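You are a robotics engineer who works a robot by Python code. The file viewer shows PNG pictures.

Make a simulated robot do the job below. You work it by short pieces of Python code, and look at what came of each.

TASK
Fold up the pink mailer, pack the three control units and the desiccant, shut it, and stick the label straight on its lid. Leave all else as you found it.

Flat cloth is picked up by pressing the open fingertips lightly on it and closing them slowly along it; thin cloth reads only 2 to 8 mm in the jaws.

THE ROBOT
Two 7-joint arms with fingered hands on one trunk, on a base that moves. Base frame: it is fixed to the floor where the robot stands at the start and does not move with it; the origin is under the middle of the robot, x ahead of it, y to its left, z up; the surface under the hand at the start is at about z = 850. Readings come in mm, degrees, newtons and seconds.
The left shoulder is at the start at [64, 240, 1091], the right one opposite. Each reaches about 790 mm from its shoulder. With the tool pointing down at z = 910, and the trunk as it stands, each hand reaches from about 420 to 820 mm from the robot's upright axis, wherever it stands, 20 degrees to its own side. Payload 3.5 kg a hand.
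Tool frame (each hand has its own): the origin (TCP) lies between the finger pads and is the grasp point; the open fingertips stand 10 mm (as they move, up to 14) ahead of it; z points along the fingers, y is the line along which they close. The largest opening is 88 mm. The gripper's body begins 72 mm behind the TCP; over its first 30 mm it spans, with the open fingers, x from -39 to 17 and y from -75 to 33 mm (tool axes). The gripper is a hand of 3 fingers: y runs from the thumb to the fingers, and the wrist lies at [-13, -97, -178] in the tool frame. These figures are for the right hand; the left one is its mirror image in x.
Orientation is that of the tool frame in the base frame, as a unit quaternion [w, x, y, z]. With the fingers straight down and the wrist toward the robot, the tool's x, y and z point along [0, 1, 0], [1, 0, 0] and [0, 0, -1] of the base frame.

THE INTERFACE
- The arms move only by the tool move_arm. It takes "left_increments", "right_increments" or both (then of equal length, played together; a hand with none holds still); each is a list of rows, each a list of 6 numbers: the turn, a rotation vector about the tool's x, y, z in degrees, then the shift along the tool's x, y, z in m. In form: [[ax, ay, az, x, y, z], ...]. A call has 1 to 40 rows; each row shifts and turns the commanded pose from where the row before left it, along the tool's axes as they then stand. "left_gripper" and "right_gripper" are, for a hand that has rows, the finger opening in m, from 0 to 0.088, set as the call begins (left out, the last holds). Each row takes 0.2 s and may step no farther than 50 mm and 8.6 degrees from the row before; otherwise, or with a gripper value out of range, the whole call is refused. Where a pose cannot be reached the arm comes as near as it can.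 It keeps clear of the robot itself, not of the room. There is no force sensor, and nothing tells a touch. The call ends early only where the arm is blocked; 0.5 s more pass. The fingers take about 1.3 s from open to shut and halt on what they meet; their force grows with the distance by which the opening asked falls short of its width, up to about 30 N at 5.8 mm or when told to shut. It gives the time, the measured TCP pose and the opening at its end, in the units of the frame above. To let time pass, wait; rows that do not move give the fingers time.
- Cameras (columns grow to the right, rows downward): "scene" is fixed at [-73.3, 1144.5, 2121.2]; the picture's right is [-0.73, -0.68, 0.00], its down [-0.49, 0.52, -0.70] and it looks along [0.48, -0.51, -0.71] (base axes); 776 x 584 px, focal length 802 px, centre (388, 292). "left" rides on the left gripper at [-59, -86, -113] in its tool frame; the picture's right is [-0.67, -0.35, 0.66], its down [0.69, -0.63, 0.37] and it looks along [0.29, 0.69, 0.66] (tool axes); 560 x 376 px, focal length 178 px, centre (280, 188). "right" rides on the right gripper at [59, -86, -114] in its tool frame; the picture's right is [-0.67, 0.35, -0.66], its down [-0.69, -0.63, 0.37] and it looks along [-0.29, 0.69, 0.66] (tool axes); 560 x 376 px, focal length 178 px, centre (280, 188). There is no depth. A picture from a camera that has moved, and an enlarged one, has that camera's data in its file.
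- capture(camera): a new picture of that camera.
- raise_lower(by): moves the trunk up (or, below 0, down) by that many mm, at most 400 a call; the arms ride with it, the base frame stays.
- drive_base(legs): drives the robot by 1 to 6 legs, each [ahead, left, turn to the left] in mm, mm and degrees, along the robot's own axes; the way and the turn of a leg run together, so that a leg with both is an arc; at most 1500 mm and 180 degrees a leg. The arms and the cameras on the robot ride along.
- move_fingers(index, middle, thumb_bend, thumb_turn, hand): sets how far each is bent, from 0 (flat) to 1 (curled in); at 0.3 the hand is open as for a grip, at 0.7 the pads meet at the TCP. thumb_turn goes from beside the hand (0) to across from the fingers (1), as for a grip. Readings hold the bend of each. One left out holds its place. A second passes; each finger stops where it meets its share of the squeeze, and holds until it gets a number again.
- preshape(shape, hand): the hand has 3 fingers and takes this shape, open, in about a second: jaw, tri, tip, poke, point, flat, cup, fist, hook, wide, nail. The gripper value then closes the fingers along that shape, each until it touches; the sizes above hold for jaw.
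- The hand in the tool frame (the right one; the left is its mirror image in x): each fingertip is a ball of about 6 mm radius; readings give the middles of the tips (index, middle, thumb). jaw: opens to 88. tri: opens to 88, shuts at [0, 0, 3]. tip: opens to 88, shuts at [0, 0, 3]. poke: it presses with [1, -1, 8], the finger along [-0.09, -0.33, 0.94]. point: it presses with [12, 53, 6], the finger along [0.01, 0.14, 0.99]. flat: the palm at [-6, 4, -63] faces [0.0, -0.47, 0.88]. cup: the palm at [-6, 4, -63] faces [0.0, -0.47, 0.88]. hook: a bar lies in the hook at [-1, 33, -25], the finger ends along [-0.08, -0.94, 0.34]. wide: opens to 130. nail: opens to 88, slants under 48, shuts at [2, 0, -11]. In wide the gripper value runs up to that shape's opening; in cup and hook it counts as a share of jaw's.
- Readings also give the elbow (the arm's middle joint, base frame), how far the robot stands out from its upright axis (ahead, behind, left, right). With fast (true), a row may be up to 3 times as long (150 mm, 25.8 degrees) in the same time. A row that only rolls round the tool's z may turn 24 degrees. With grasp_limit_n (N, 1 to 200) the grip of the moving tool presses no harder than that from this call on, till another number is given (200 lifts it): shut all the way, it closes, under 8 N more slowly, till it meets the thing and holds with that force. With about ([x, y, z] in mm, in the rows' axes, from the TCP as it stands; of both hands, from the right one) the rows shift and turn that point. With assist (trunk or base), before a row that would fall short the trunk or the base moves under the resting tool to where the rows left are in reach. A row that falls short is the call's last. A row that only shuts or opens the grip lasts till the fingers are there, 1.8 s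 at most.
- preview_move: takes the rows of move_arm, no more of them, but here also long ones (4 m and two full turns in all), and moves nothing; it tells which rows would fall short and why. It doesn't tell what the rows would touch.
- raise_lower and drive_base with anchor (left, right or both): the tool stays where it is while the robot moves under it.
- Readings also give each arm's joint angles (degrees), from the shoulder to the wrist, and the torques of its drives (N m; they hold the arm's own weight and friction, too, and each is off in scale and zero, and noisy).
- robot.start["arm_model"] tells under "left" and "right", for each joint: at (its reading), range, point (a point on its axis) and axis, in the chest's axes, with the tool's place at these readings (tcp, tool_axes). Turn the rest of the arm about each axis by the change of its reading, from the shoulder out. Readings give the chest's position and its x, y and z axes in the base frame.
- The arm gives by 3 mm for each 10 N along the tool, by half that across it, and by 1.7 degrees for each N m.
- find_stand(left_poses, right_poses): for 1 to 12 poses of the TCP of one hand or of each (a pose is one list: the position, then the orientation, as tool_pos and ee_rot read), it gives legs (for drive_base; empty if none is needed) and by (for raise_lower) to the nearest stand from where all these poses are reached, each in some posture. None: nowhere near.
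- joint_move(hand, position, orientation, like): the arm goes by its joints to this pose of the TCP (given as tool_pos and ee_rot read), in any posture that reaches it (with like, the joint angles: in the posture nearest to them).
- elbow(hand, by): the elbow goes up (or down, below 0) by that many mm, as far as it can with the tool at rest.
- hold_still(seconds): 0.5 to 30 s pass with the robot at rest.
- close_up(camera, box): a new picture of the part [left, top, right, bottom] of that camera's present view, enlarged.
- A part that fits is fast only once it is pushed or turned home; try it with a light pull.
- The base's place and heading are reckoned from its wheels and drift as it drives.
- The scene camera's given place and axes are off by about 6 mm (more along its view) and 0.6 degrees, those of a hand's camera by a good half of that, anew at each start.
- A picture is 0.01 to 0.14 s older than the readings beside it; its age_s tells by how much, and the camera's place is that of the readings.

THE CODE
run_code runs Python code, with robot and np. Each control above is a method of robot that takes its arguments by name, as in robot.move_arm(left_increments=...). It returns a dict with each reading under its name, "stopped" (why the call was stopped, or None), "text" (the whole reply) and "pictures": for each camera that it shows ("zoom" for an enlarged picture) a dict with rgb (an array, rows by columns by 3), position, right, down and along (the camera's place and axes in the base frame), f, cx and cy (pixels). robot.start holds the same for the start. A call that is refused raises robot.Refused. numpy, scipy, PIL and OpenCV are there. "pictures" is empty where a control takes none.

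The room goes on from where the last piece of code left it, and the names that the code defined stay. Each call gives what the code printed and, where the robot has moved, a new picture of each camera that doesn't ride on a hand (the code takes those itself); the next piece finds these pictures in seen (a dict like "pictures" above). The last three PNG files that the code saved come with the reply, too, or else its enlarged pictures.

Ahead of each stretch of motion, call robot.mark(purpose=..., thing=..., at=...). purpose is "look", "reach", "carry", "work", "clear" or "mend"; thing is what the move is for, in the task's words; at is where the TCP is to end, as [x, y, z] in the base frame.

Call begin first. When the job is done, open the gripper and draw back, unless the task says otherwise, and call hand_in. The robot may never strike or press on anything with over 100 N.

Request:
begin()

```text
The code runs in /workdir/runs/start0.
t: 0.0
left_tool_pos: [376.0, 416.4, 1024.9]
left_ee_rot: [0.001, 0.708, 0.706, -0.001]
left_opening: 87.8
left_shape: jaw
left_bend: [0.3, 0.3, 0.3, 0.97]
left_fingertips: [[-5.2, 49.1, 2.7], [9.3, 50.4, 3.3], [-0.5, -50.5, 0.8]]
left_joint angles: [-23.7, 83.9, 60.9, 129.0, 115.6, -95.3, 58.3]
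left_joint torques: [2.08, 8.22, 5.11, -1.21, -0.11, 0.15, 0.01]
left_elbow: [35.2, 540.4, 1093.9]
right_tool_pos: [489.5, 59.3, 1065.8]
right_ee_rot: [-0.001, 0.707, 0.707, -0.001]
right_opening: 87.6
right_shape: jaw
right_bend: [0.3, 0.3, 0.3, 0.97]
right_fingertips: [[5.2, 49.2, 2.8], [-9.3, 50.3, 3.1], [0.4, -50.2, 0.9]]
right_joint angles: [134.3, 36.0, -89.7, 98.9, -121.8, 93.5, -114.9]
right_joint torques: [11.48, 4.71, 5.45, -3.12, -0.33, -0.23, 0.11]
right_elbow: [342.0, -236.3, 1287.9]
trunk travel left (down, up): [-175.0, 280.0]
robot x, y, heading: [1.0, 1.8, -0.1]
stands out: [554.0, 230.0, 608.0, 305.0]
chest position: [34.4, 1.3, 1093.3]
chest axes: [[0.9782, -0.0004, -0.2076], [0.0, 1.0, -0.0018], [0.2076, 0.0017, 0.9782]]
at 0 s; pictures: scene
```

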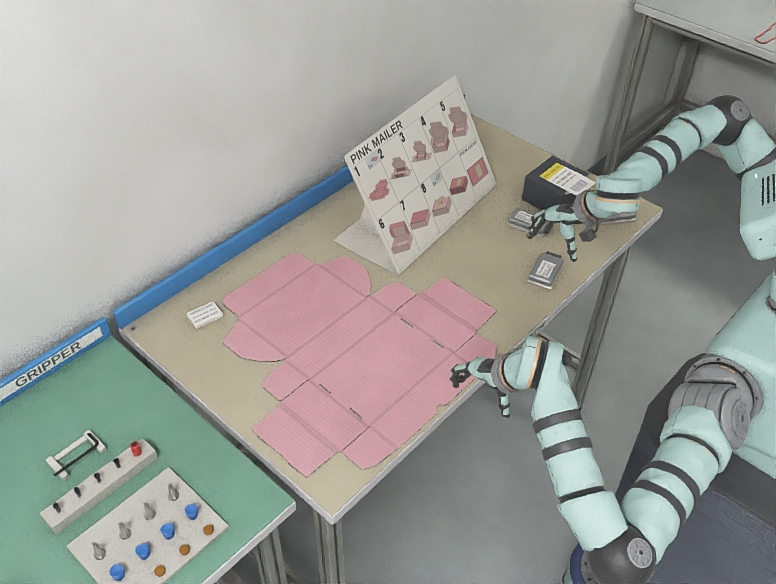

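```python
from PIL import Image
print(robot.start.keys())
print(robot.start["arm_model"])
r=robot.close_up(camera="scene",box=[335,65,505,280]); Image.fromarray(r["pictures"]["zoom"]["rgb"]).save("card.png")
print({k:v for k,v in r["pictures"]["zoom"].items() if k!='rgb'}, r["pictures"]["zoom"]["rgb"].shape)
r=robot.close_up(camera="scene",box=[200,240,520,490]); Image.fromarray(r["pictures"]["zoom"]["rgb"]).save("blank.png")
r=robot.close_up(camera="scene",box=[490,140,670,300]); Image.fromarray(r["pictures"]["zoom"]["rgb"]).save("parts.png")
```

```text
dict_keys(['stopped', 'text', 't', 'left_tool_pos', 'left_ee_rot', 'left_opening', 'left_shape', 'left_bend', 'left_fingertips', 'left_joint angles', 'left_joint torques', 'left_elbow', 'right_tool_pos', 'right_ee_rot', 'right_opening', 'right_shape', 'right_bend', 'right_fingertips', 'right_joint angles', 'right_joint torques', 'right_elbow', 'trunk travel left (down, up)', 'robot x, y, heading', 'stands out', 'chest position', 'chest axes', 'pictures', 'arm_model'])
{'left': {'at': [-23.72, 83.9, 60.85, 128.98, 115.6, -95.35, 58.33], 'range': [[-66.0, 170.0], [-23.0, 147.0], [-147.0, 147.0], [2.0, 144.0], [-164.0, 164.0], [-164.0, 164.0], [-172.0, 172.0]], 'point': [[36.7, 171.1, 1.0], [28.6, 238.0, 2.7], [14.3, 326.9, -3.9], [2.8, 539.4, -1.4], [76.9, 520.0, 56.4], [212.2, 425.3, 158.9], [253.8, 425.3, 122.9]], 'axis': [[0.0012, -0.9548, -0.2972], [0.9165, 0.1199, -0.3816], [0.1592, -0.9845, 0.0731], [0.6218, 0.0425, -0.782], [-0.6963, 0.4872, -0.5271], [-0.861, -0.4534, -0.2307], [-0.7557, -0.0013, 0.6549]], 'slides': [False, False, False, False, False, False, False], 'tcp': [344.2, 412.9, 5.2], 'tool_axes': [[0.0007, 1.0, 0.0028], [0.9778, -0.0012, 0.2094], [0.2094, 0.0026, -0.9778]]}, 'right': {'at': [134.28, 36.02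, -89.72, 98.9, -121.81, 93.45, -114.94], 'range': [[-66.0, 170.0], [-23.0, 147.0], [-147.0, 147.0], [2.0, 144.0], [-164.0, 164.0], [-164.0, 164.0], [-172.0, 172.0]], 'point': [[36.8, -174.9, 0.4], [51.0, -232.4, 32.7], [112.0, -242.7, 98.5], [261.0, -238.7, 250.3], [292.3, -148.1, 255.2], [315.7, 42.0, 222.0], [357.2, 42.1, 185.9]], 'axis': [[-0.0005, -0.9559, 0.2939], [0.7001, -0.2102, -0.6824], [0.6757, -0.1141, 0.7283], [-0.7012, 0.2054, 0.6827], [0.1202, 0.978, -0.1708], [-0.137, 0.3677, -0.9198], [0.7553, 0.0023, -0.6553]], 'slides': [False, False, False, False, False, False, False], 'tcp': [447.6, 55.2, 68.3], 'tool_axes': [[-0.0006, 1.0, 0.0028], [0.978, 0.0001, 0.2088], [0.2088, 0.0029, -0.978]]}}
{'position': array([ -73.3, 1144.5, 2121.2]), 'right': array([-0.731 , -0.6824,  0.    ]), 'down': array([-0.4862,  0.5208, -0.7017]), 'along': array([ 0.4788, -0.5129, -0.7125]), 'f': 2179.2, 'cx': 301.1, 'cy': 616.6, 'age_s': 0.034} (584, 776, 3)
at 0 s; pictures: card.png, blank.png, parts.png
```

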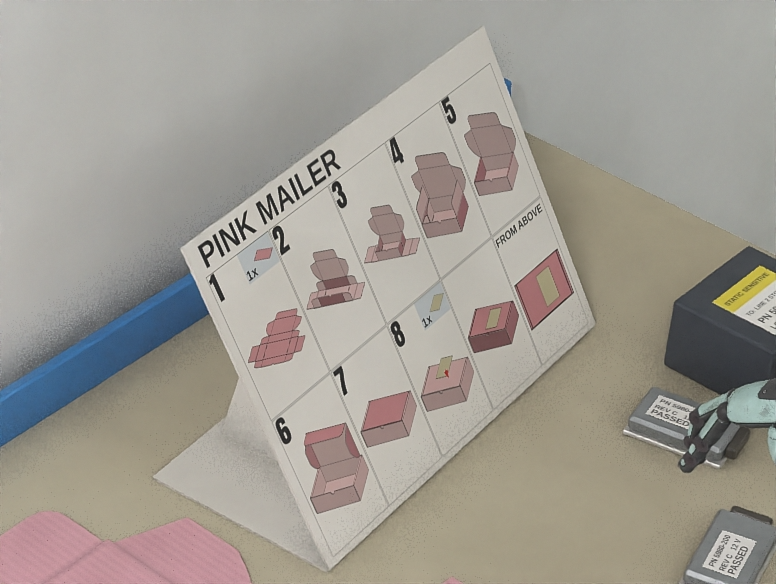

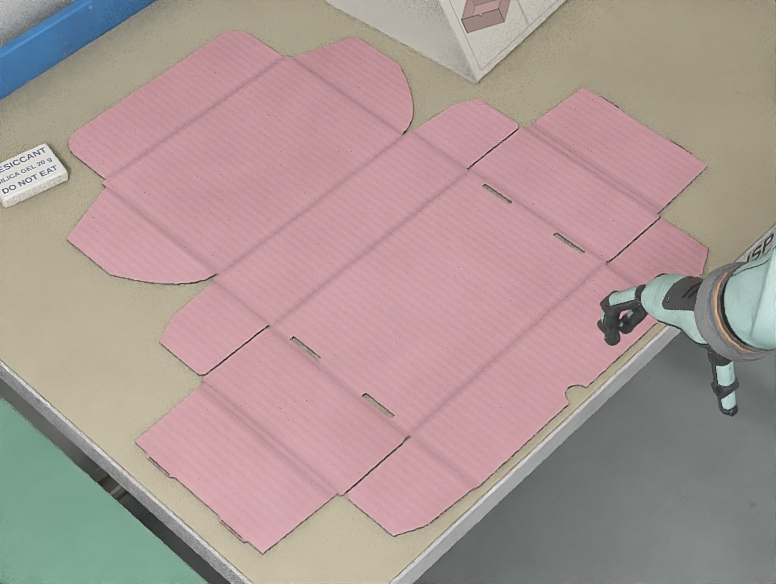

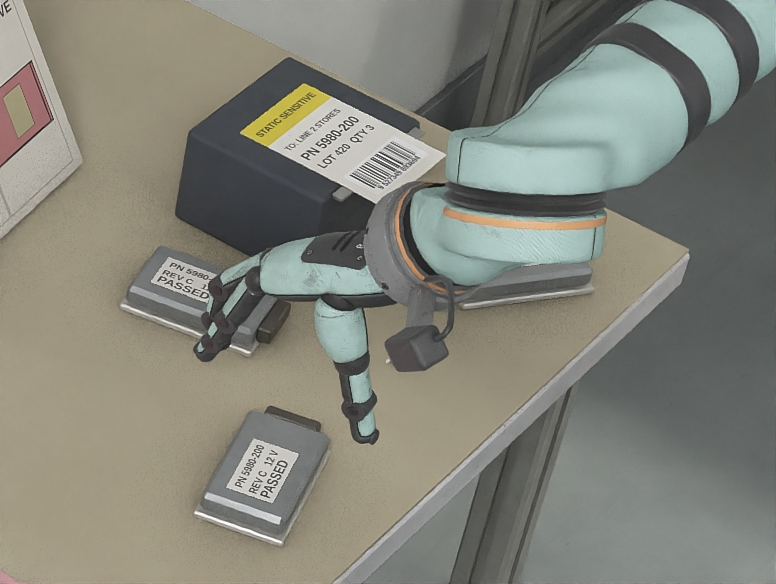

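```python
def save(p,name,scale=1):
    im=Image.fromarray(p["rgb"])
    if scale!=1: im=im.resize((int(im.width*scale),int(im.height*scale)),Image.LANCZOS)
    im.save(name)
def zoom(cam,box,name=None,scale=1):
    r=robot.close_up(camera=cam,box=list(map(int,box))); p=r["pictures"]["zoom"]
    if name: save(p,name,scale)
    return p
zoom("scene",[355,140,435,210],"c1.png",1.5)
zoom("scene",[405,95,485,165],"c2.png",1.5)
zoom("scene",[380,150,500,260],"c3.png",1.5)
```

```text
at 0 s; pictures: c1.png, c2.png, c3.png
```

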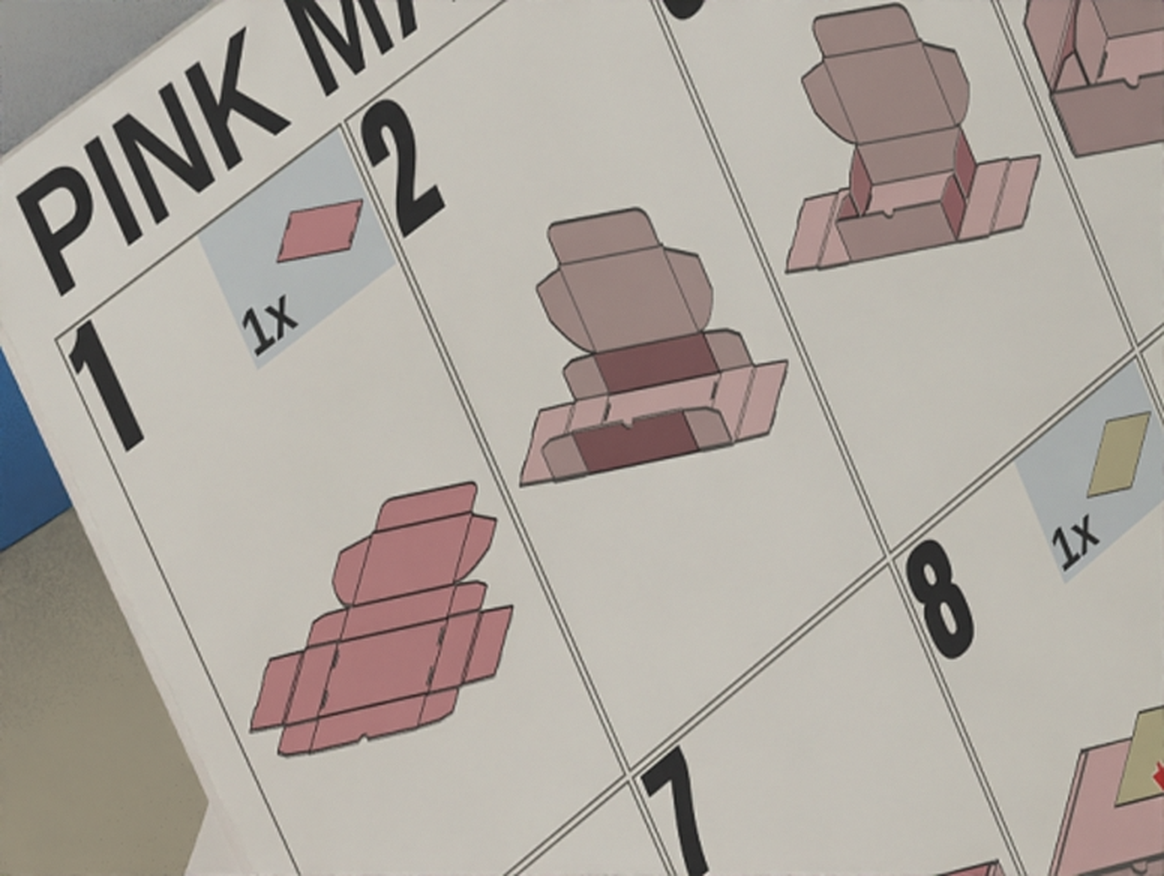

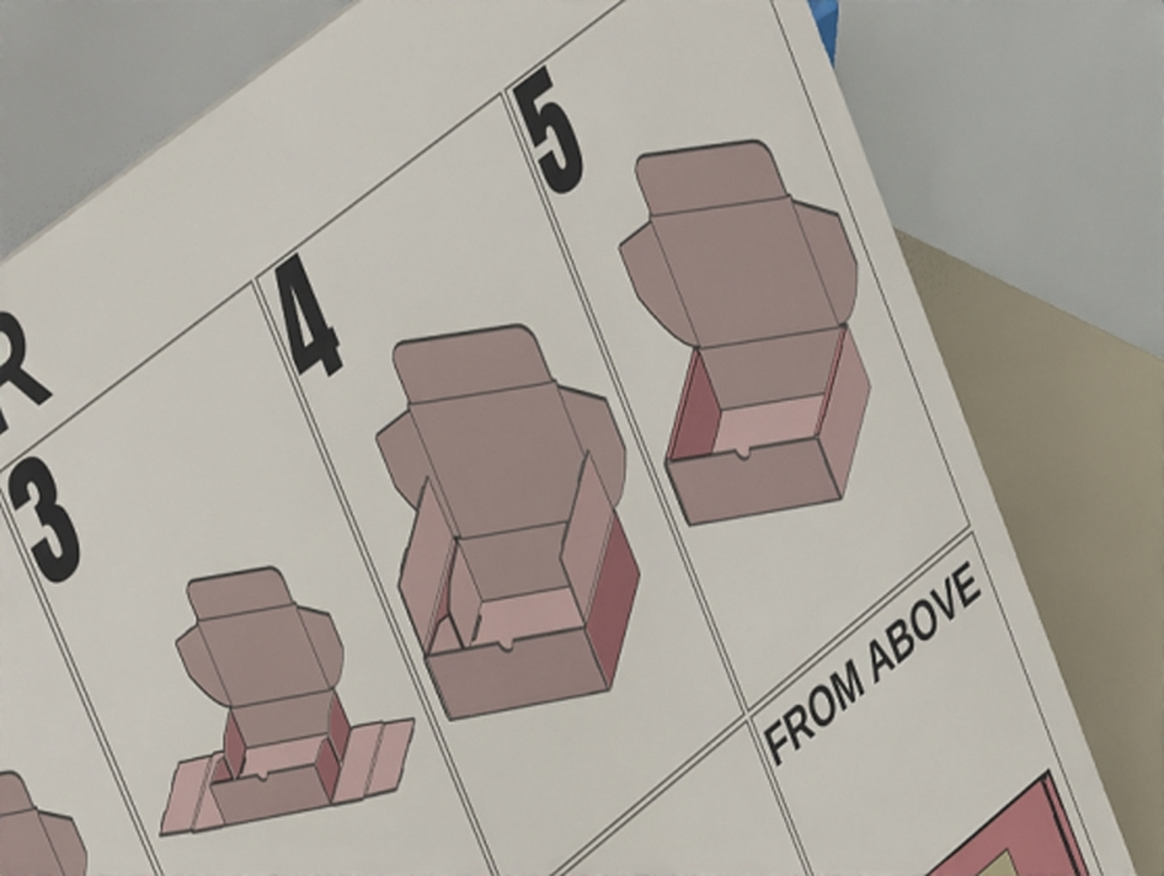

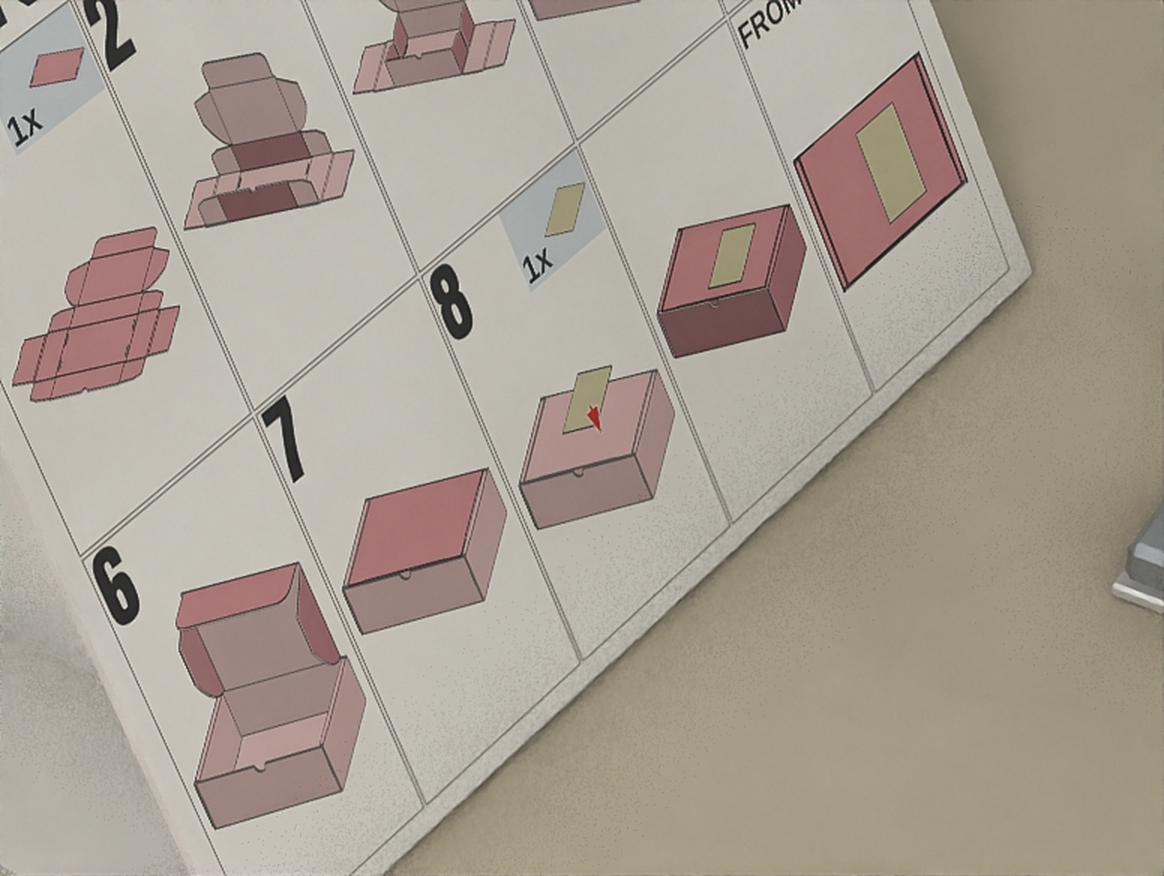

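```python
def cap(cam,name=None,scale=1):
    r=robot.capture(camera=cam); p=r["pictures"][cam]
    if name: save(p,name,scale)
    return p
L0=cap("left","l.png",2); R0=cap("right","r.png",2); S0=cap("scene")
for p in (L0,R0): print({k:v for k,v in p.items() if k!='rgb'})
```

```text
{'position': array([ 291.3,  356.6, 1138.2]), 'right': array([-0.3506, -0.6685, -0.656 ]), 'down': array([-0.6289,  0.6871, -0.3639]), 'along': array([ 0.694 ,  0.285 , -0.6613]), 'f': 177.6, 'cx': 280.0, 'cy': 188.0, 'age_s': 0.032}
{'position': array([ 405.4,  117.6, 1178.6]), 'right': array([ 0.3505, -0.6688,  0.6556]), 'down': array([-0.6285, -0.687 , -0.3648]), 'along': array([ 0.6943, -0.2842, -0.6612]), 'f': 177.6, 'cx': 280.0, 'cy': 188.0, 'age_s': 0.027}
at 0 s; pictures: l.png, r.png
```

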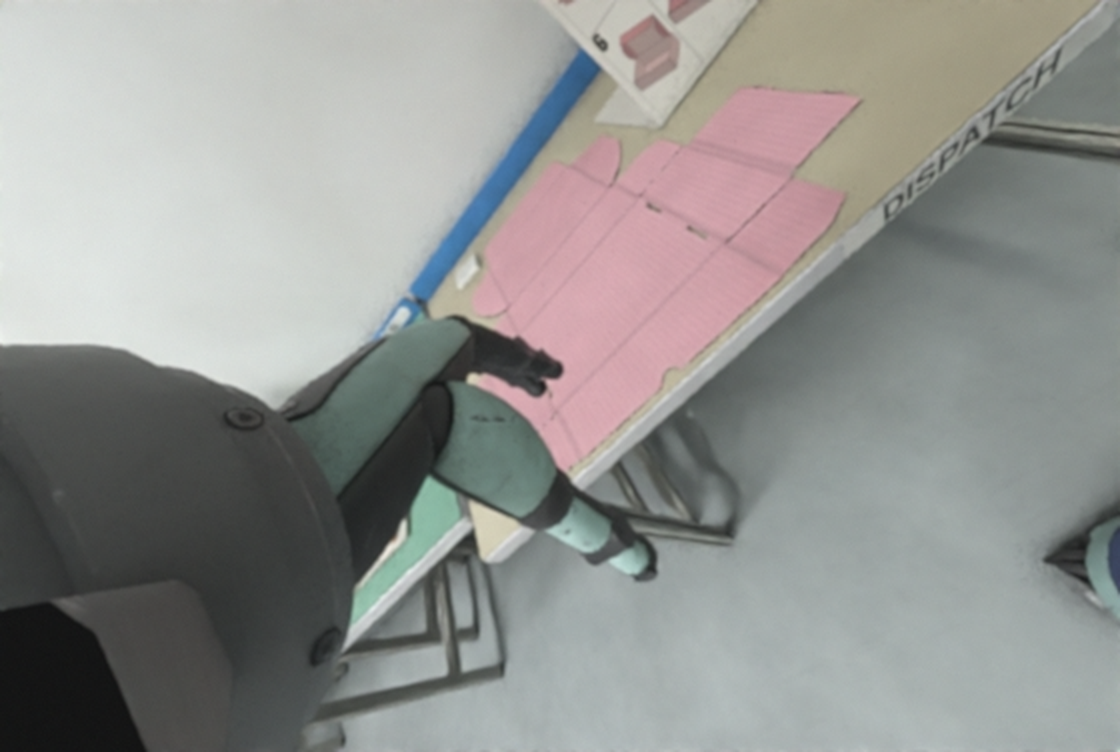

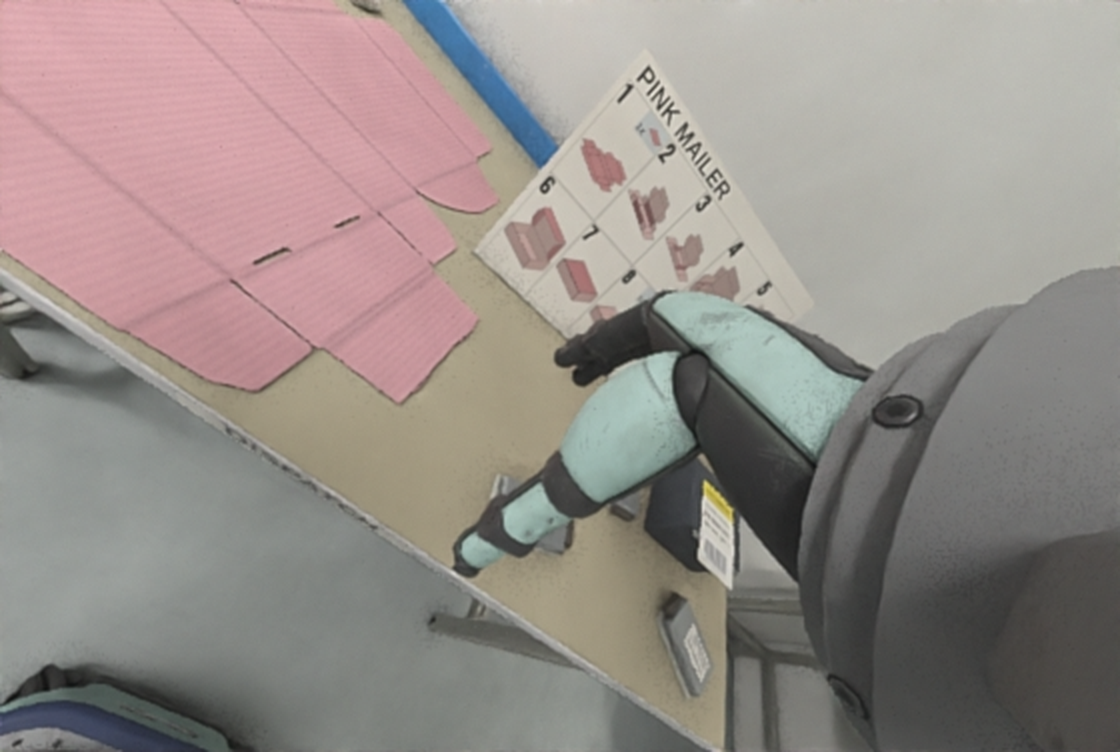

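```python
import cv2
from scipy.spatial.transform import Rotation as Rot
def ray(p,u,v):
    d=np.array(p["along"])+np.array(p["right"])*(u-p["cx"])/p["f"]+np.array(p["down"])*(v-p["cy"])/p["f"]
    return np.array(p["position"],float),d/np.linalg.norm(d)
def onz(p,u,v,z):
    o,d=ray(p,u,v); return o+d*(z-o[2])/d[2]
def proj(p,X):
    X=np.asarray(X,float)-np.array(p["position"])
    M=np.array([p["right"],p["down"],p["along"]]).T
    c=X@np.linalg.inv(M).T
    return np.stack([p["cx"]+p["f"]*c[...,0]/c[...,2],p["cy"]+p["f"]*c[...,1]/c[...,2]],-1)
def tri(obs):
    A=np.zeros((3,3));b=np.zeros(3)
    for p,u,v in obs:
        o,d=ray(p,u,v);M=np.eye(3)-np.outer(d,d);A+=M;b+=M@o
    X=np.linalg.solve(A,b)
    res=[np.linalg.norm(np.cross(X-ray(p,u,v)[0],ray(p,u,v)[1])) for p,u,v in obs]
    return X,res
def ortho(p,z,xr,yr,s=2,name=None,grid=50):
    xs=np.arange(xr[1],xr[0],-1/s); ys=np.arange(yr[1],yr[0],-1/s)
    Y,X=np.meshgrid(ys,xs); P=np.stack([X,Y,np.full_like(X,z)],-1)
    uv=proj(p,P).astype(np.float32)
    im=cv2.remap(p["rgb"],uv[...,0]-0.5,uv[...,1]-0.5,cv2.INTER_CUBIC)
    if grid:
        for x in range(int(np.ceil(xr[0]/grid))*grid,int(xr[1]),grid):
            r=int((xr[1]-x)*s); cv2.line(im,(0,r),(12,r),(0,0,255),1); cv2.putText(im,str(x),(14,r+4),0,0.4,(0,0,255),1)
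            for y in range(int(np.ceil(yr[0]/grid))*grid,int(yr[1]),grid):
                c=int((yr[1]-y)*s); cv2.drawMarker(im,(c,r),(0,0,255),cv2.MARKER_CROSS,5,1)
        for y in range(int(np.ceil(yr[0]/grid))*grid,int(yr[1]),grid):
            c=int((yr[1]-y)*s); cv2.line(im,(c,0),(c,12),(0,0,255),1); cv2.putText(im,str(y),(c-12,24),0,0.4,(0,0,255),1)
    if name: Image.fromarray(im).save(name)
    return im
ZB=zoom("scene",[200,240,520,490])
ortho(S0,850,(380,1100),(-450,900),1,"o0.png")
ortho(ZB,852,(400,1000),(100,780),2,"o1.png");
```

```text
at 0 s; pictures: o0.png, o1.png
```

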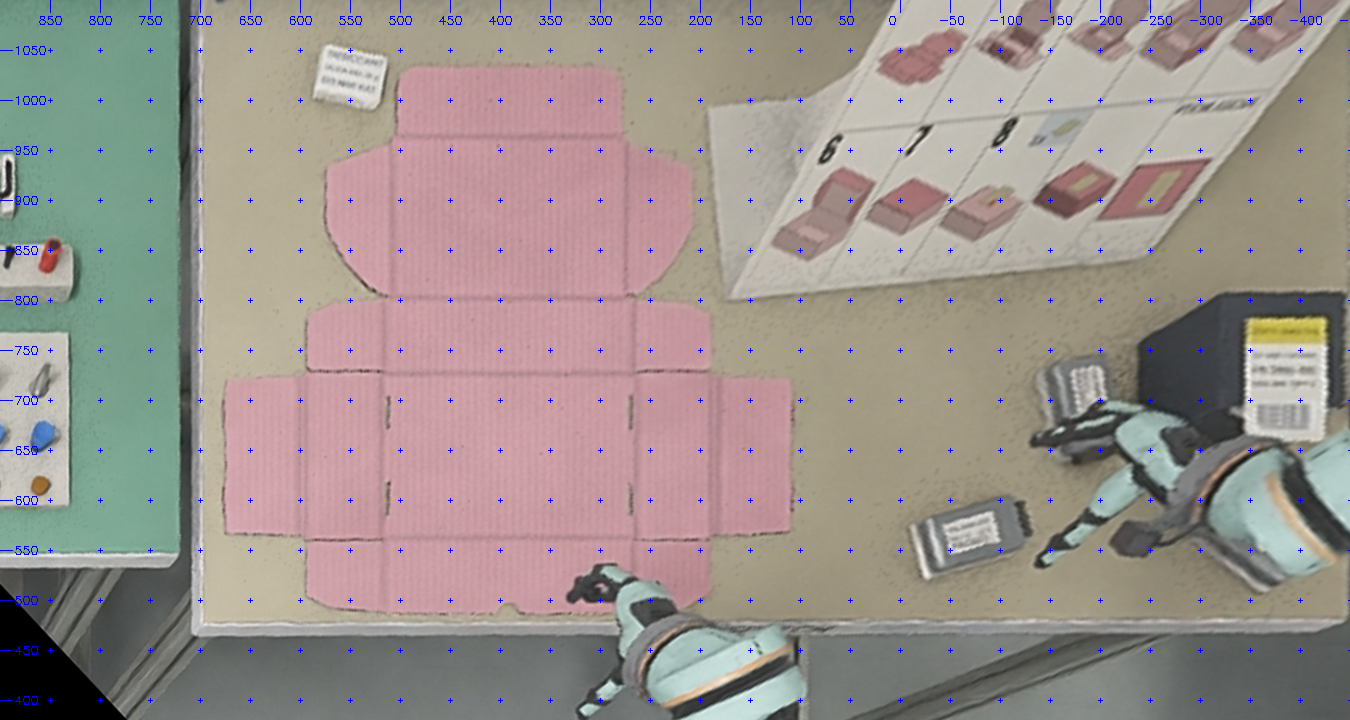

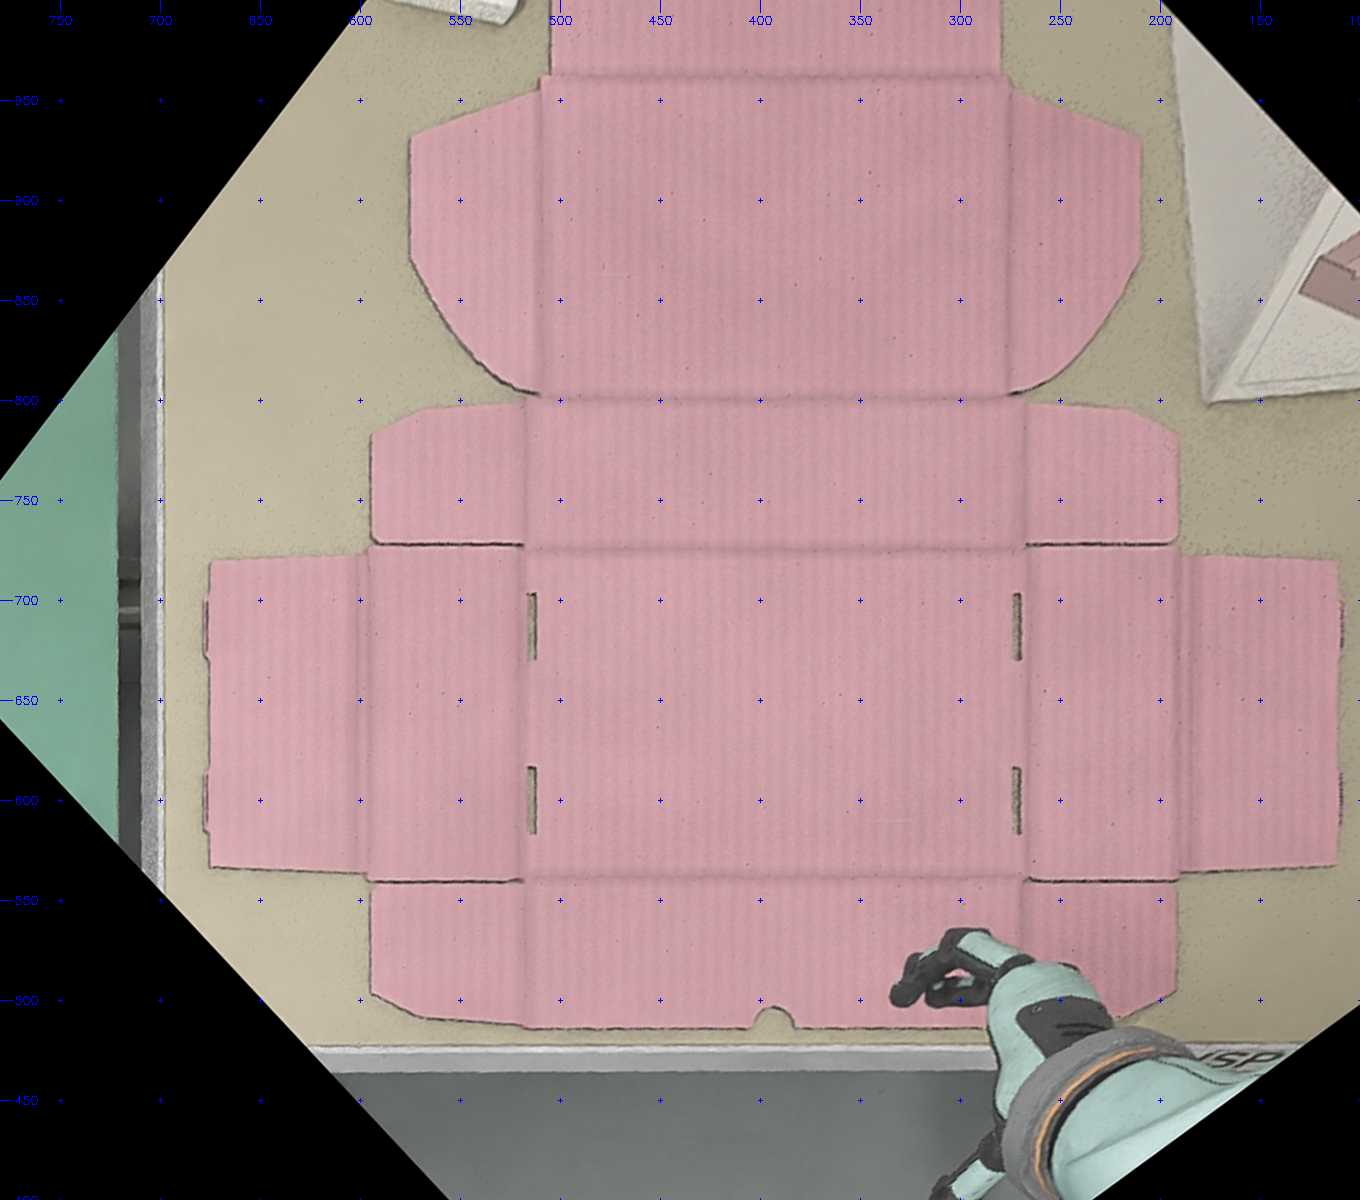

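```python
ZL=zoom("left",[200,30,450,250]); ZR=zoom("right",[0,0,290,210])
print({k:v for k,v in ZL.items() if k!='rgb'},ZL['rgb'].shape)
ortho(ZL,852,(400,1000),(100,780),2,"o0.png")
ortho(ZR,852,(400,1000),(100,780),2,"o1.png");
```

```text
{'position': array([ 291.3,  356.6, 1138.2]), 'right': array([-0.3506, -0.6685, -0.656 ]), 'down': array([-0.6289,  0.6871, -0.3639]), 'along': array([ 0.694 ,  0.285 , -0.6613]), 'f': 303.6, 'cx': 203.1, 'cy': 270.0, 'age_s': 0.032} (376, 560, 3)
at 0 s; pictures: o0.png, o1.png
```

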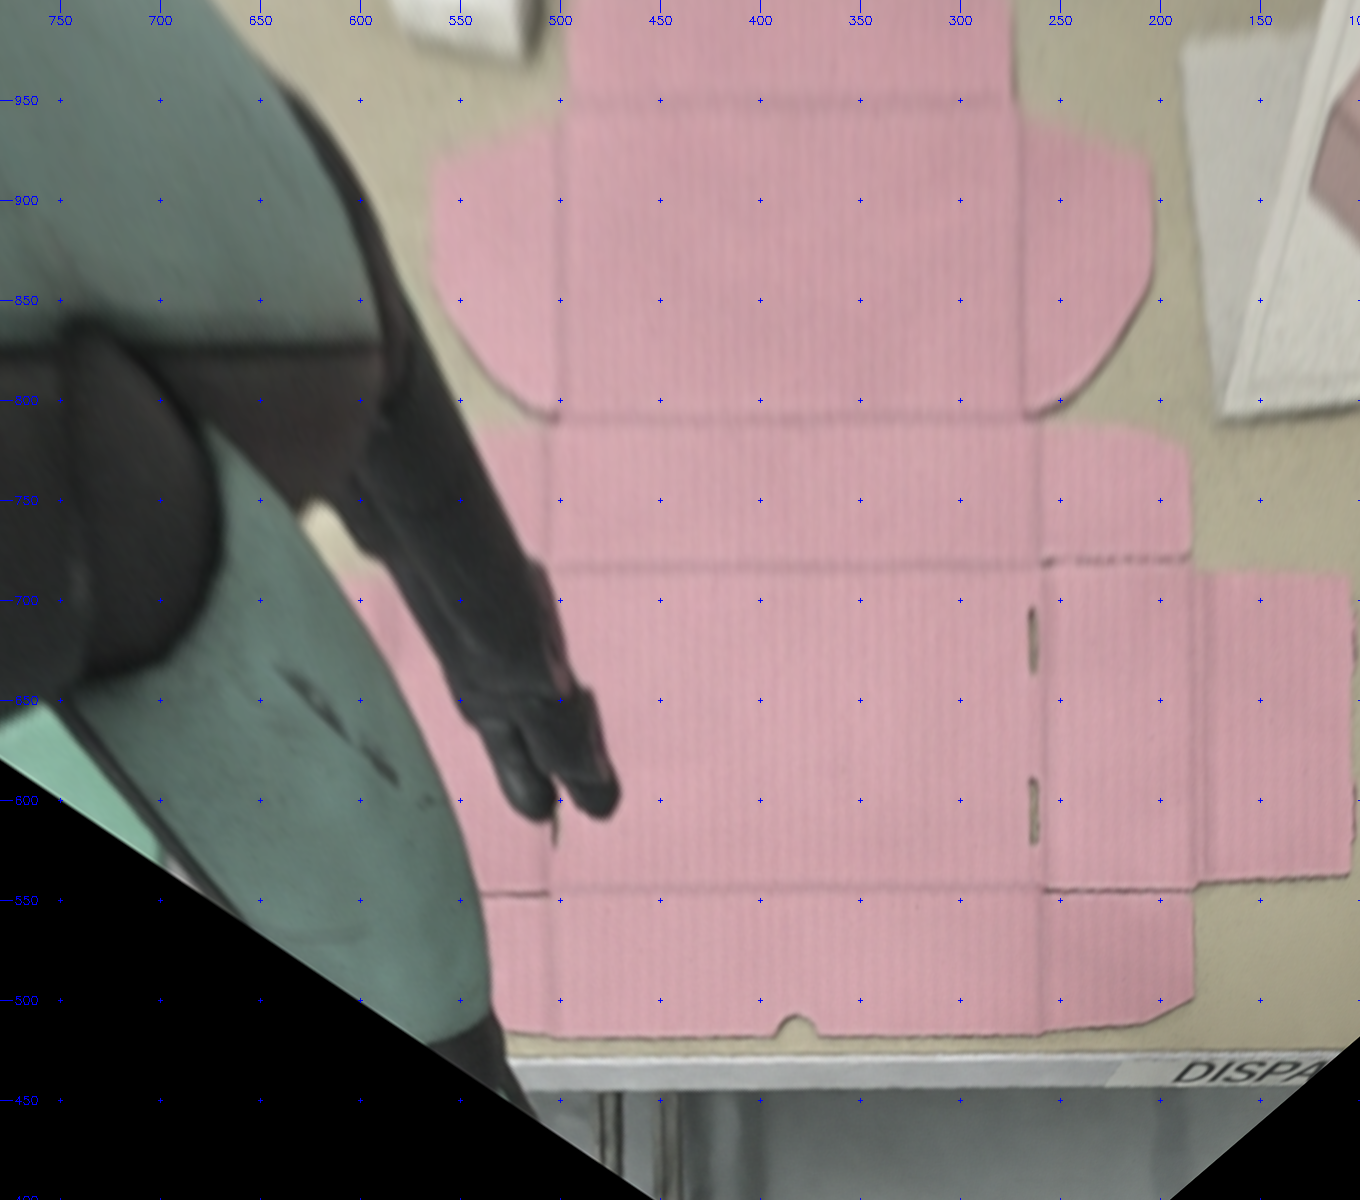

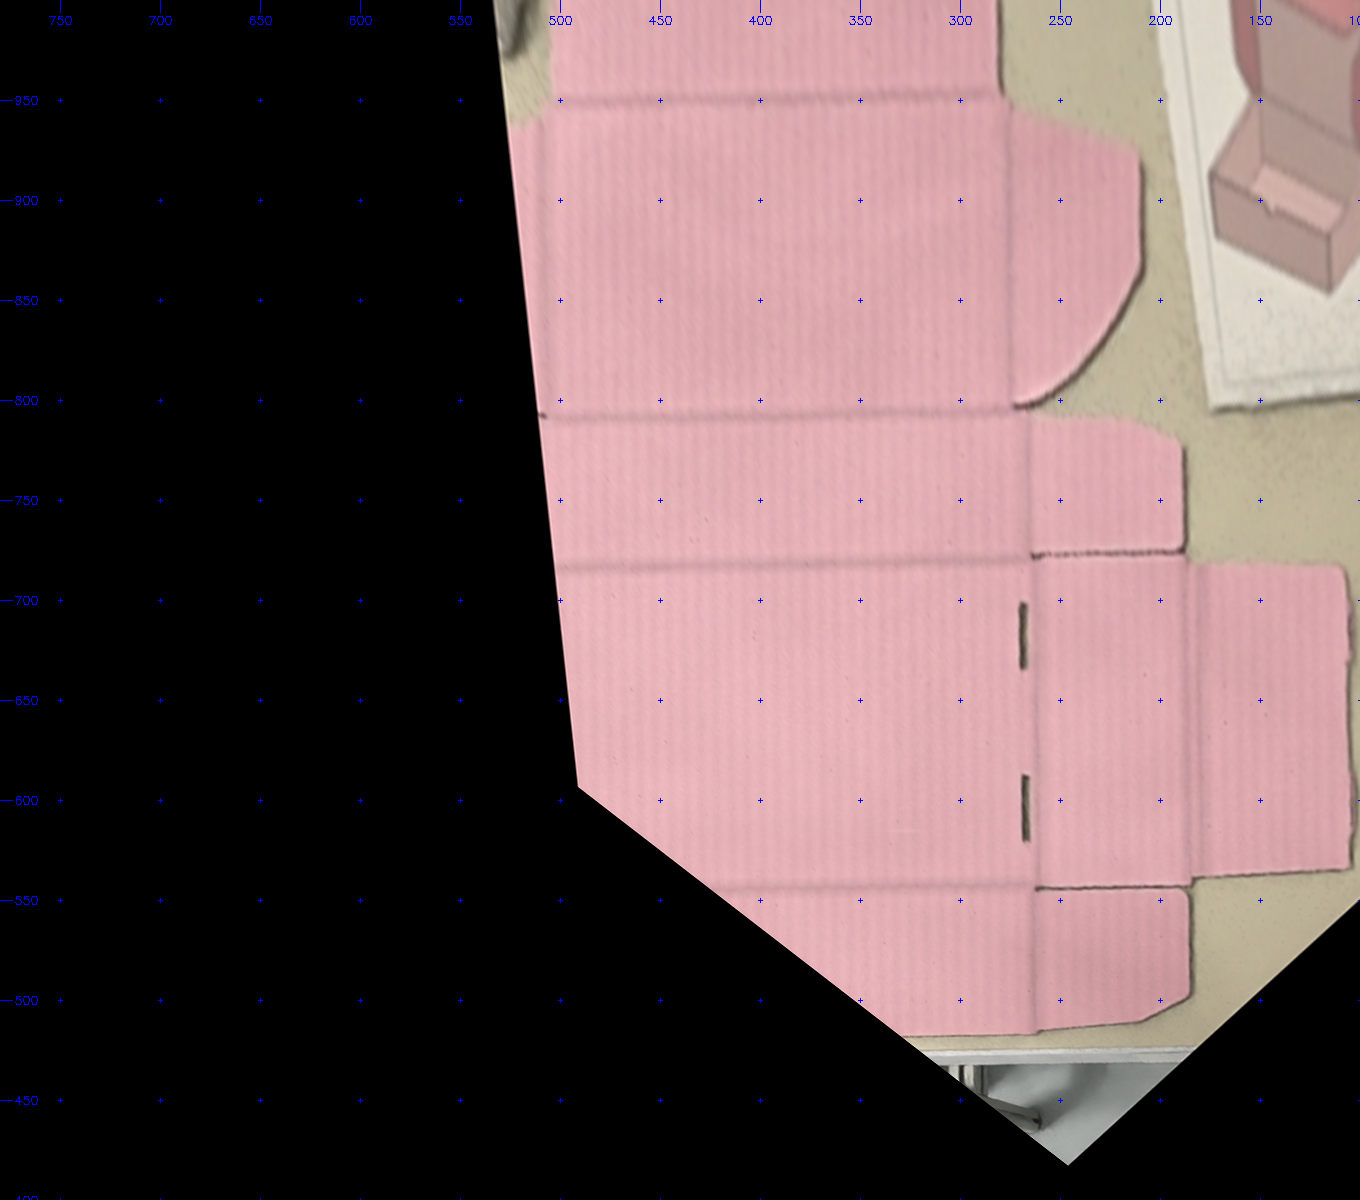

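```python
zoom("scene",[245,390,375,488],"c1.png",1.5)
zoom("scene",[440,320,570,420],"c2.png",1.5)
zoom("scene",[515,165,645,265],"c3.png",1.5)
print(robot.start["text"])
```

```text
t: 0.0
left_tool_pos: [376.0, 416.4, 1024.9]
left_ee_rot: [0.001, 0.708, 0.706, -0.001]
left_opening: 87.8
left_shape: jaw
left_bend: [0.3, 0.3, 0.3, 0.97]
left_fingertips: [[-5.2, 49.1, 2.7], [9.3, 50.4, 3.3], [-0.5, -50.5, 0.8]]
left_joint angles: [-23.7, 83.9, 60.9, 129.0, 115.6, -95.3, 58.3]
left_joint torques: [2.08, 8.22, 5.11, -1.21, -0.11, 0.15, 0.01]
left_elbow: [35.2, 540.4, 1093.9]
right_tool_pos: [489.5, 59.3, 1065.8]
right_ee_rot: [-0.001, 0.707, 0.707, -0.001]
right_opening: 87.6
right_shape: jaw
right_bend: [0.3, 0.3, 0.3, 0.97]
right_fingertips: [[5.2, 49.2, 2.8], [-9.3, 50.3, 3.1], [0.4, -50.2, 0.9]]
right_joint angles: [134.3, 36.0, -89.7, 98.9, -121.8, 93.5, -114.9]
right_joint torques: [11.48, 4.71, 5.45, -3.12, -0.33, -0.23, 0.11]
right_elbow: [342.0, -236.3, 1287.9]
trunk travel left (down, up): [-175.0, 280.0]
robot x, y, heading: [1.0, 1.8, -0.1]
stands out: [554.0, 230.0, 608.0, 305.0]
chest position: [34.4, 1.3, 1093.3]
chest axes: [[0.9782, -0.0004, -0.2076], [0.0, 1.0, -0.0018], [0.2076, 0.0017, 0.9782]]
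at 0 s; pictures: c1.png, c2.png, c3.png
```

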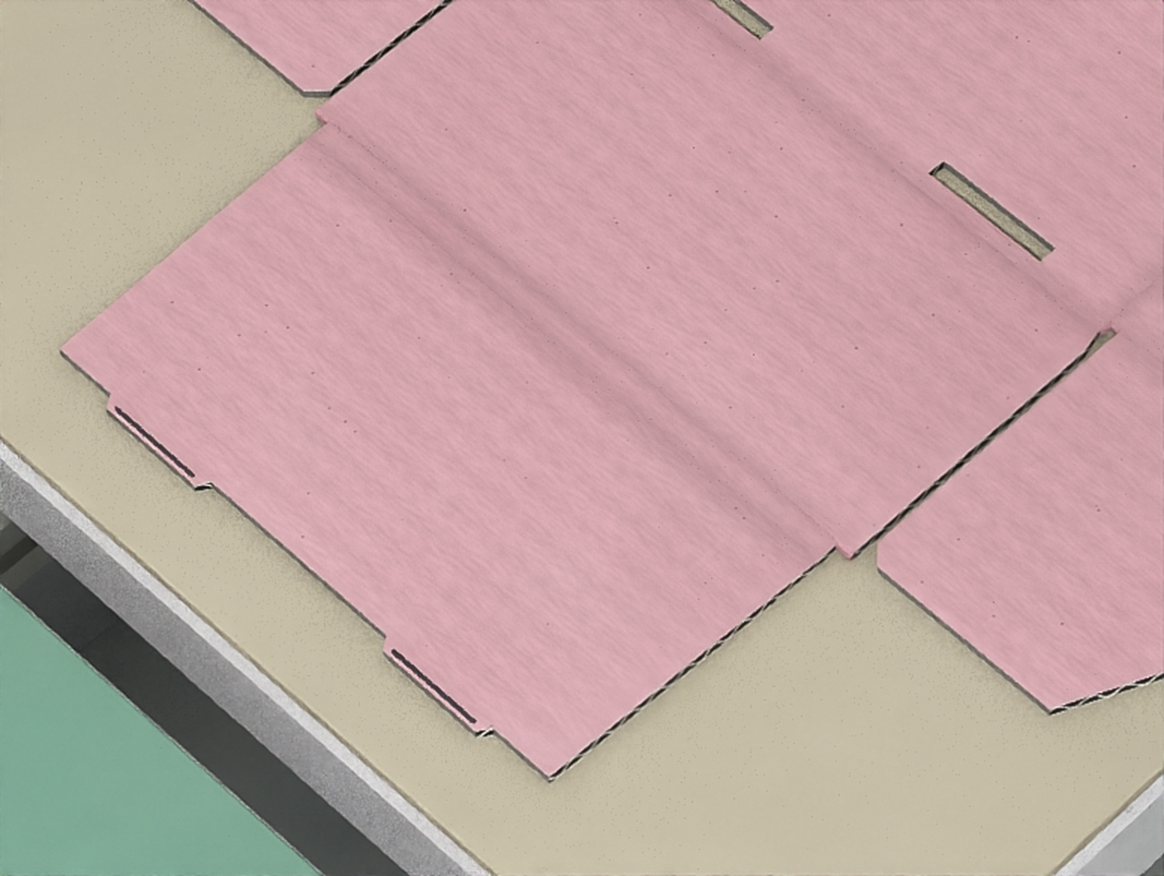

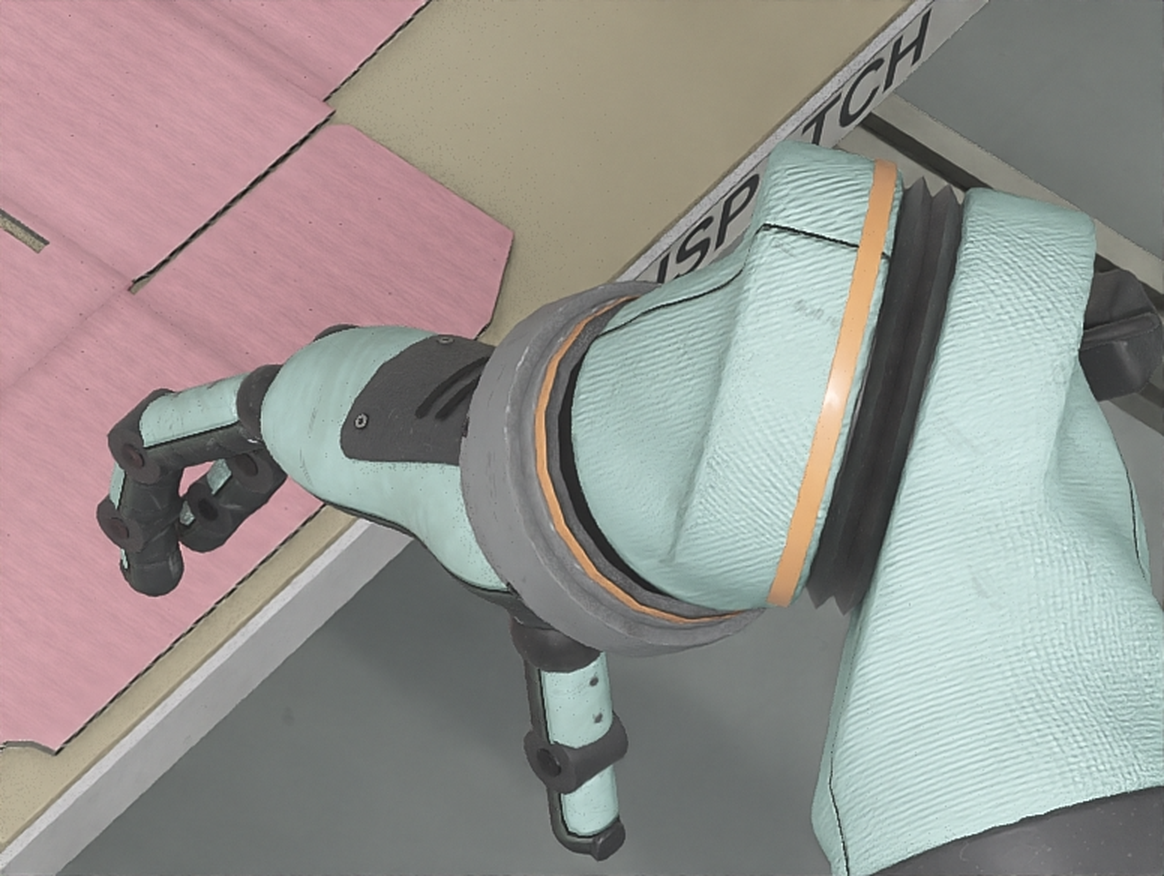

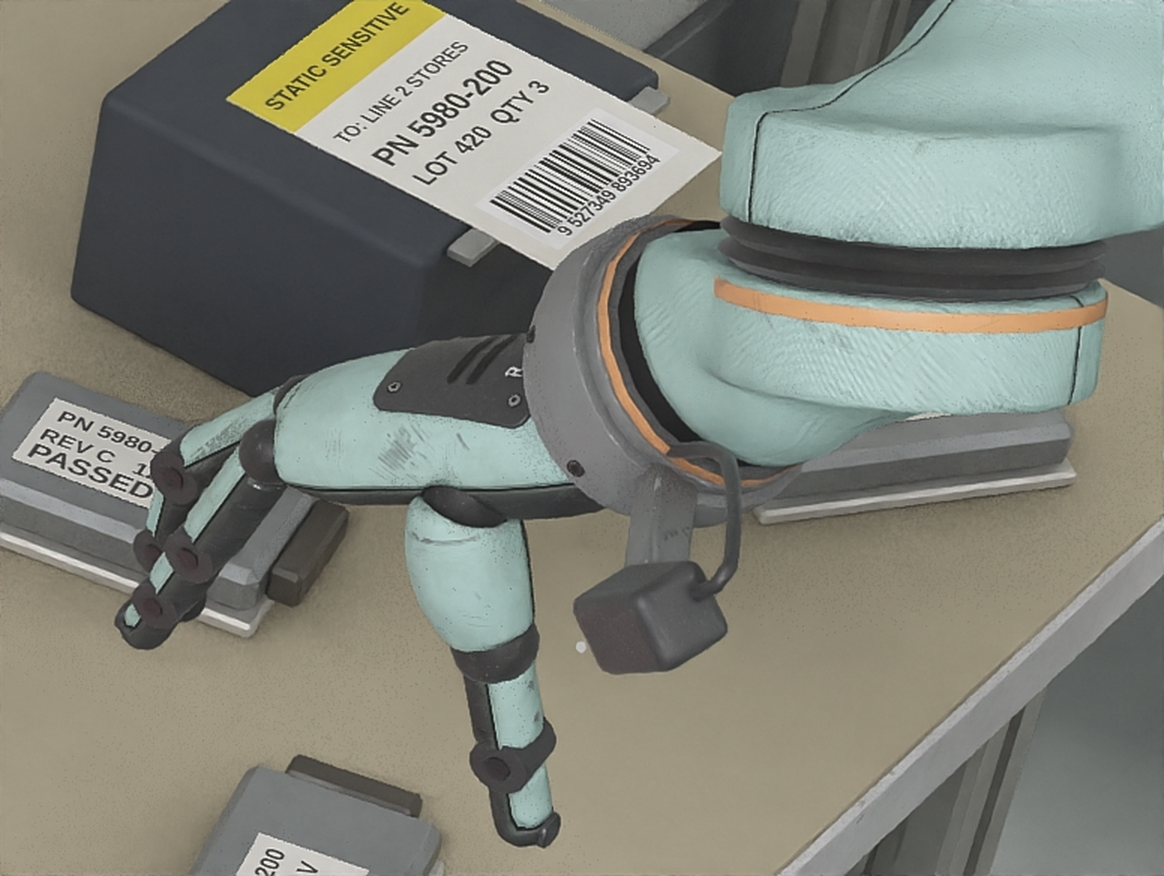

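```python
lib = r'''
import numpy as np, cv2
from PIL import Image
from scipy.spatial.transform import Rotation as Rot, Slerp
def q2R(q): return Rot.from_quat([q[1],q[2],q[3],q[0]]).as_matrix()
def R2q(R):
    x,y,z,w=Rot.from_matrix(R).as_quat(); return [float(w),float(x),float(y),float(z)]
def rv(v): return Rot.from_rotvec(np.radians(np.array(v,float))).as_matrix()
def Rx(a): return rv([a,0,0])
def Ry(a): return rv([0,a,0])
def Rz(a): return rv([0,0,a])
R_DOWN=np.array([[0,1,0],[1,0,0],[0,0,-1.]]).T
def ori(yaw=0,pitch=0,roll=0):
    # yaw: heading of tool y; pitch>0 lifts the fingers forward (wrist sinks); roll about heading axis
    return Rz(yaw)@Rx(roll)@Ry(-pitch)@R_DOWN
def A(*a): return np.array(a,float)
def unit(v): v=np.array(v,float); return v/np.linalg.norm(v)
'''
open("/workdir/runs/start0/lib0.py","w").write(lib); exec(lib)
AM=robot.start["arm_model"]
def rodr(a,t):
    K=np.array([[0,-a[2],a[1]],[a[2],0,-a[0]],[-a[1],a[0],0]]); return np.eye(3)+np.sin(t)*K+(1-np.cos(t))*K@K
ARM={h:dict(q0=np.array(AM[h]['at']),P=np.array(AM[h]['point']),Ax=np.array([unit(a) for a in AM[h]['axis']]),tcp=np.array(AM[h]['tcp']),R=Rot.from_matrix(np.array(AM[h]['tool_axes']).T).as_matrix(),rng=np.array(AM[h]['range'])) for h in ('left','right')}
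def fk(h,q,chest):
    m=ARM[h]; cp,cR=chest; R=cR.copy(); t=cp.copy(); pts=[];axs=[]
    for i in range(7):
        pts.append(R@m['P'][i]+t); axs.append(R@m['Ax'][i])
        Ri=rodr(m['Ax'][i],np.radians(q[i]-m['q0'][i]))
        t=t+R@(m['P'][i]-Ri@m['P'][i]); R=R@Ri
    return R@m['tcp']+t,R@m['R'],np.array(pts),np.array(axs)
def chest_of(r): return np.array(r['chest position'],float),Rot.from_matrix(np.array(r['chest axes']).T).as_matrix()
def ik(h,p,R,q,chest,it=60,cen=0.0):
    q=np.array(q,float); rng=ARM[h]['rng']
    for k in range(it):
        pp,RR,pts,axs=fk(h,q,chest)
        e=np.r_[p-pp,200*Rot.from_matrix(R@RR.T).as_rotvec()]
        if np.linalg.norm(e)<0.2 and cen==0: break
        J=np.vstack([np.cross(axs,pp-pts).T,200*axs.T])
        mid=rng.mean(1);half=(rng[:,1]-rng[:,0])/2; u=(q-mid)/half
        w=1/(1+20*np.abs(u)**8)
        Jp=(w[:,None]*J.T)@np.linalg.inv((J*w)@J.T+100*np.eye(6))
        dq=Jp@e+(np.eye(7)-Jp@J)@(-cen*u**3)
        dq=np.degrees(dq); dq*=min(1,15/ (np.abs(dq).max()+1e-9))
        q=np.clip(q+dq,rng[:,0]+2,rng[:,1]-2)
    pp,RR,pts,axs=fk(h,q,chest)
    return q,np.linalg.norm(p-pp),np.degrees(np.linalg.norm(Rot.from_matrix(R@RR.T).as_rotvec())),pts
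np.set_printoptions(precision=1,suppress=True,linewidth=170)
st=robot.start
for h in ('left','right'):
    p,R,pts,axs=fk(h,st[h+'_joint angles'],chest_of(st)); print(p,st[h+'_tool_pos']); print(pts)
    print('tool frame pts',(pts[4:]-p)@R, (axs[4:]@R).round(2).tolist())
r=robot.preview_move(right_increments=[[0,0,0,0.1,0,0.1]]); print(r['text'])
print(robot.find_stand(left_poses=[[1005,540,860]+R2q(ori(0,0))])['text'])
print(robot.find_stand(left_poses=[[1005,540,860]+R2q(ori(0,20))])['text'])
```

```text
[ 372.3  413.8 1026.6] [376.0, 416.4, 1024.9]
[[  70.5  172.4 1086.4]
 [  62.9  239.3 1089.6]
 [  47.6  328.2 1085.9]
 [  36.9  540.7 1090.4]
 [ 121.3  521.3 1131.7]
 [ 274.8  426.7 1204.2]
 [ 308.1  426.6 1160.4]]
tool frame pts [[ 107.  -250.9 -105.9]
 [  12.7  -96.9 -177.9]
 [  12.7  -63.8 -134. ]] [[0.49, -0.79, 0.37], [-0.45, -0.89, 0.04], [0.0, -0.6, -0.8]]
[ 486.2   56.6 1067.2] [489.5, 59.3, 1065.8]
[[  70.5 -173.6 1086.4]
 [  91.1 -231.1 1115.1]
 [ 164.4 -241.2 1166.9]
 [ 341.6 -236.9 1284.5]
 [ 373.2 -146.3 1282.6]
 [ 389.1   43.7 1245. ]
 [ 422.2   43.7 1201. ]]
tool frame pts [[-202.7 -112.6 -215.8]
 [ -12.7  -96.9 -177.9]
 [ -12.7  -63.9 -133.9]] [[0.98, 0.08, 0.2], [0.36, -0.33, 0.87], [-0.0, 0.6, 0.8]]
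every row is in reach
right fingertips at the last pose, as now bent (base frame): [[538.0, 163.0, 965.0], [539.0, 149.0, 964.0], [439.0, 158.0, 967.0]]
legs: [[375.0, 300.0, 0.0]]
by: 0.0
legs: [[300.0, 150.0, 0.0]]
by: -100.0
at 0 s; pictures: scene
```

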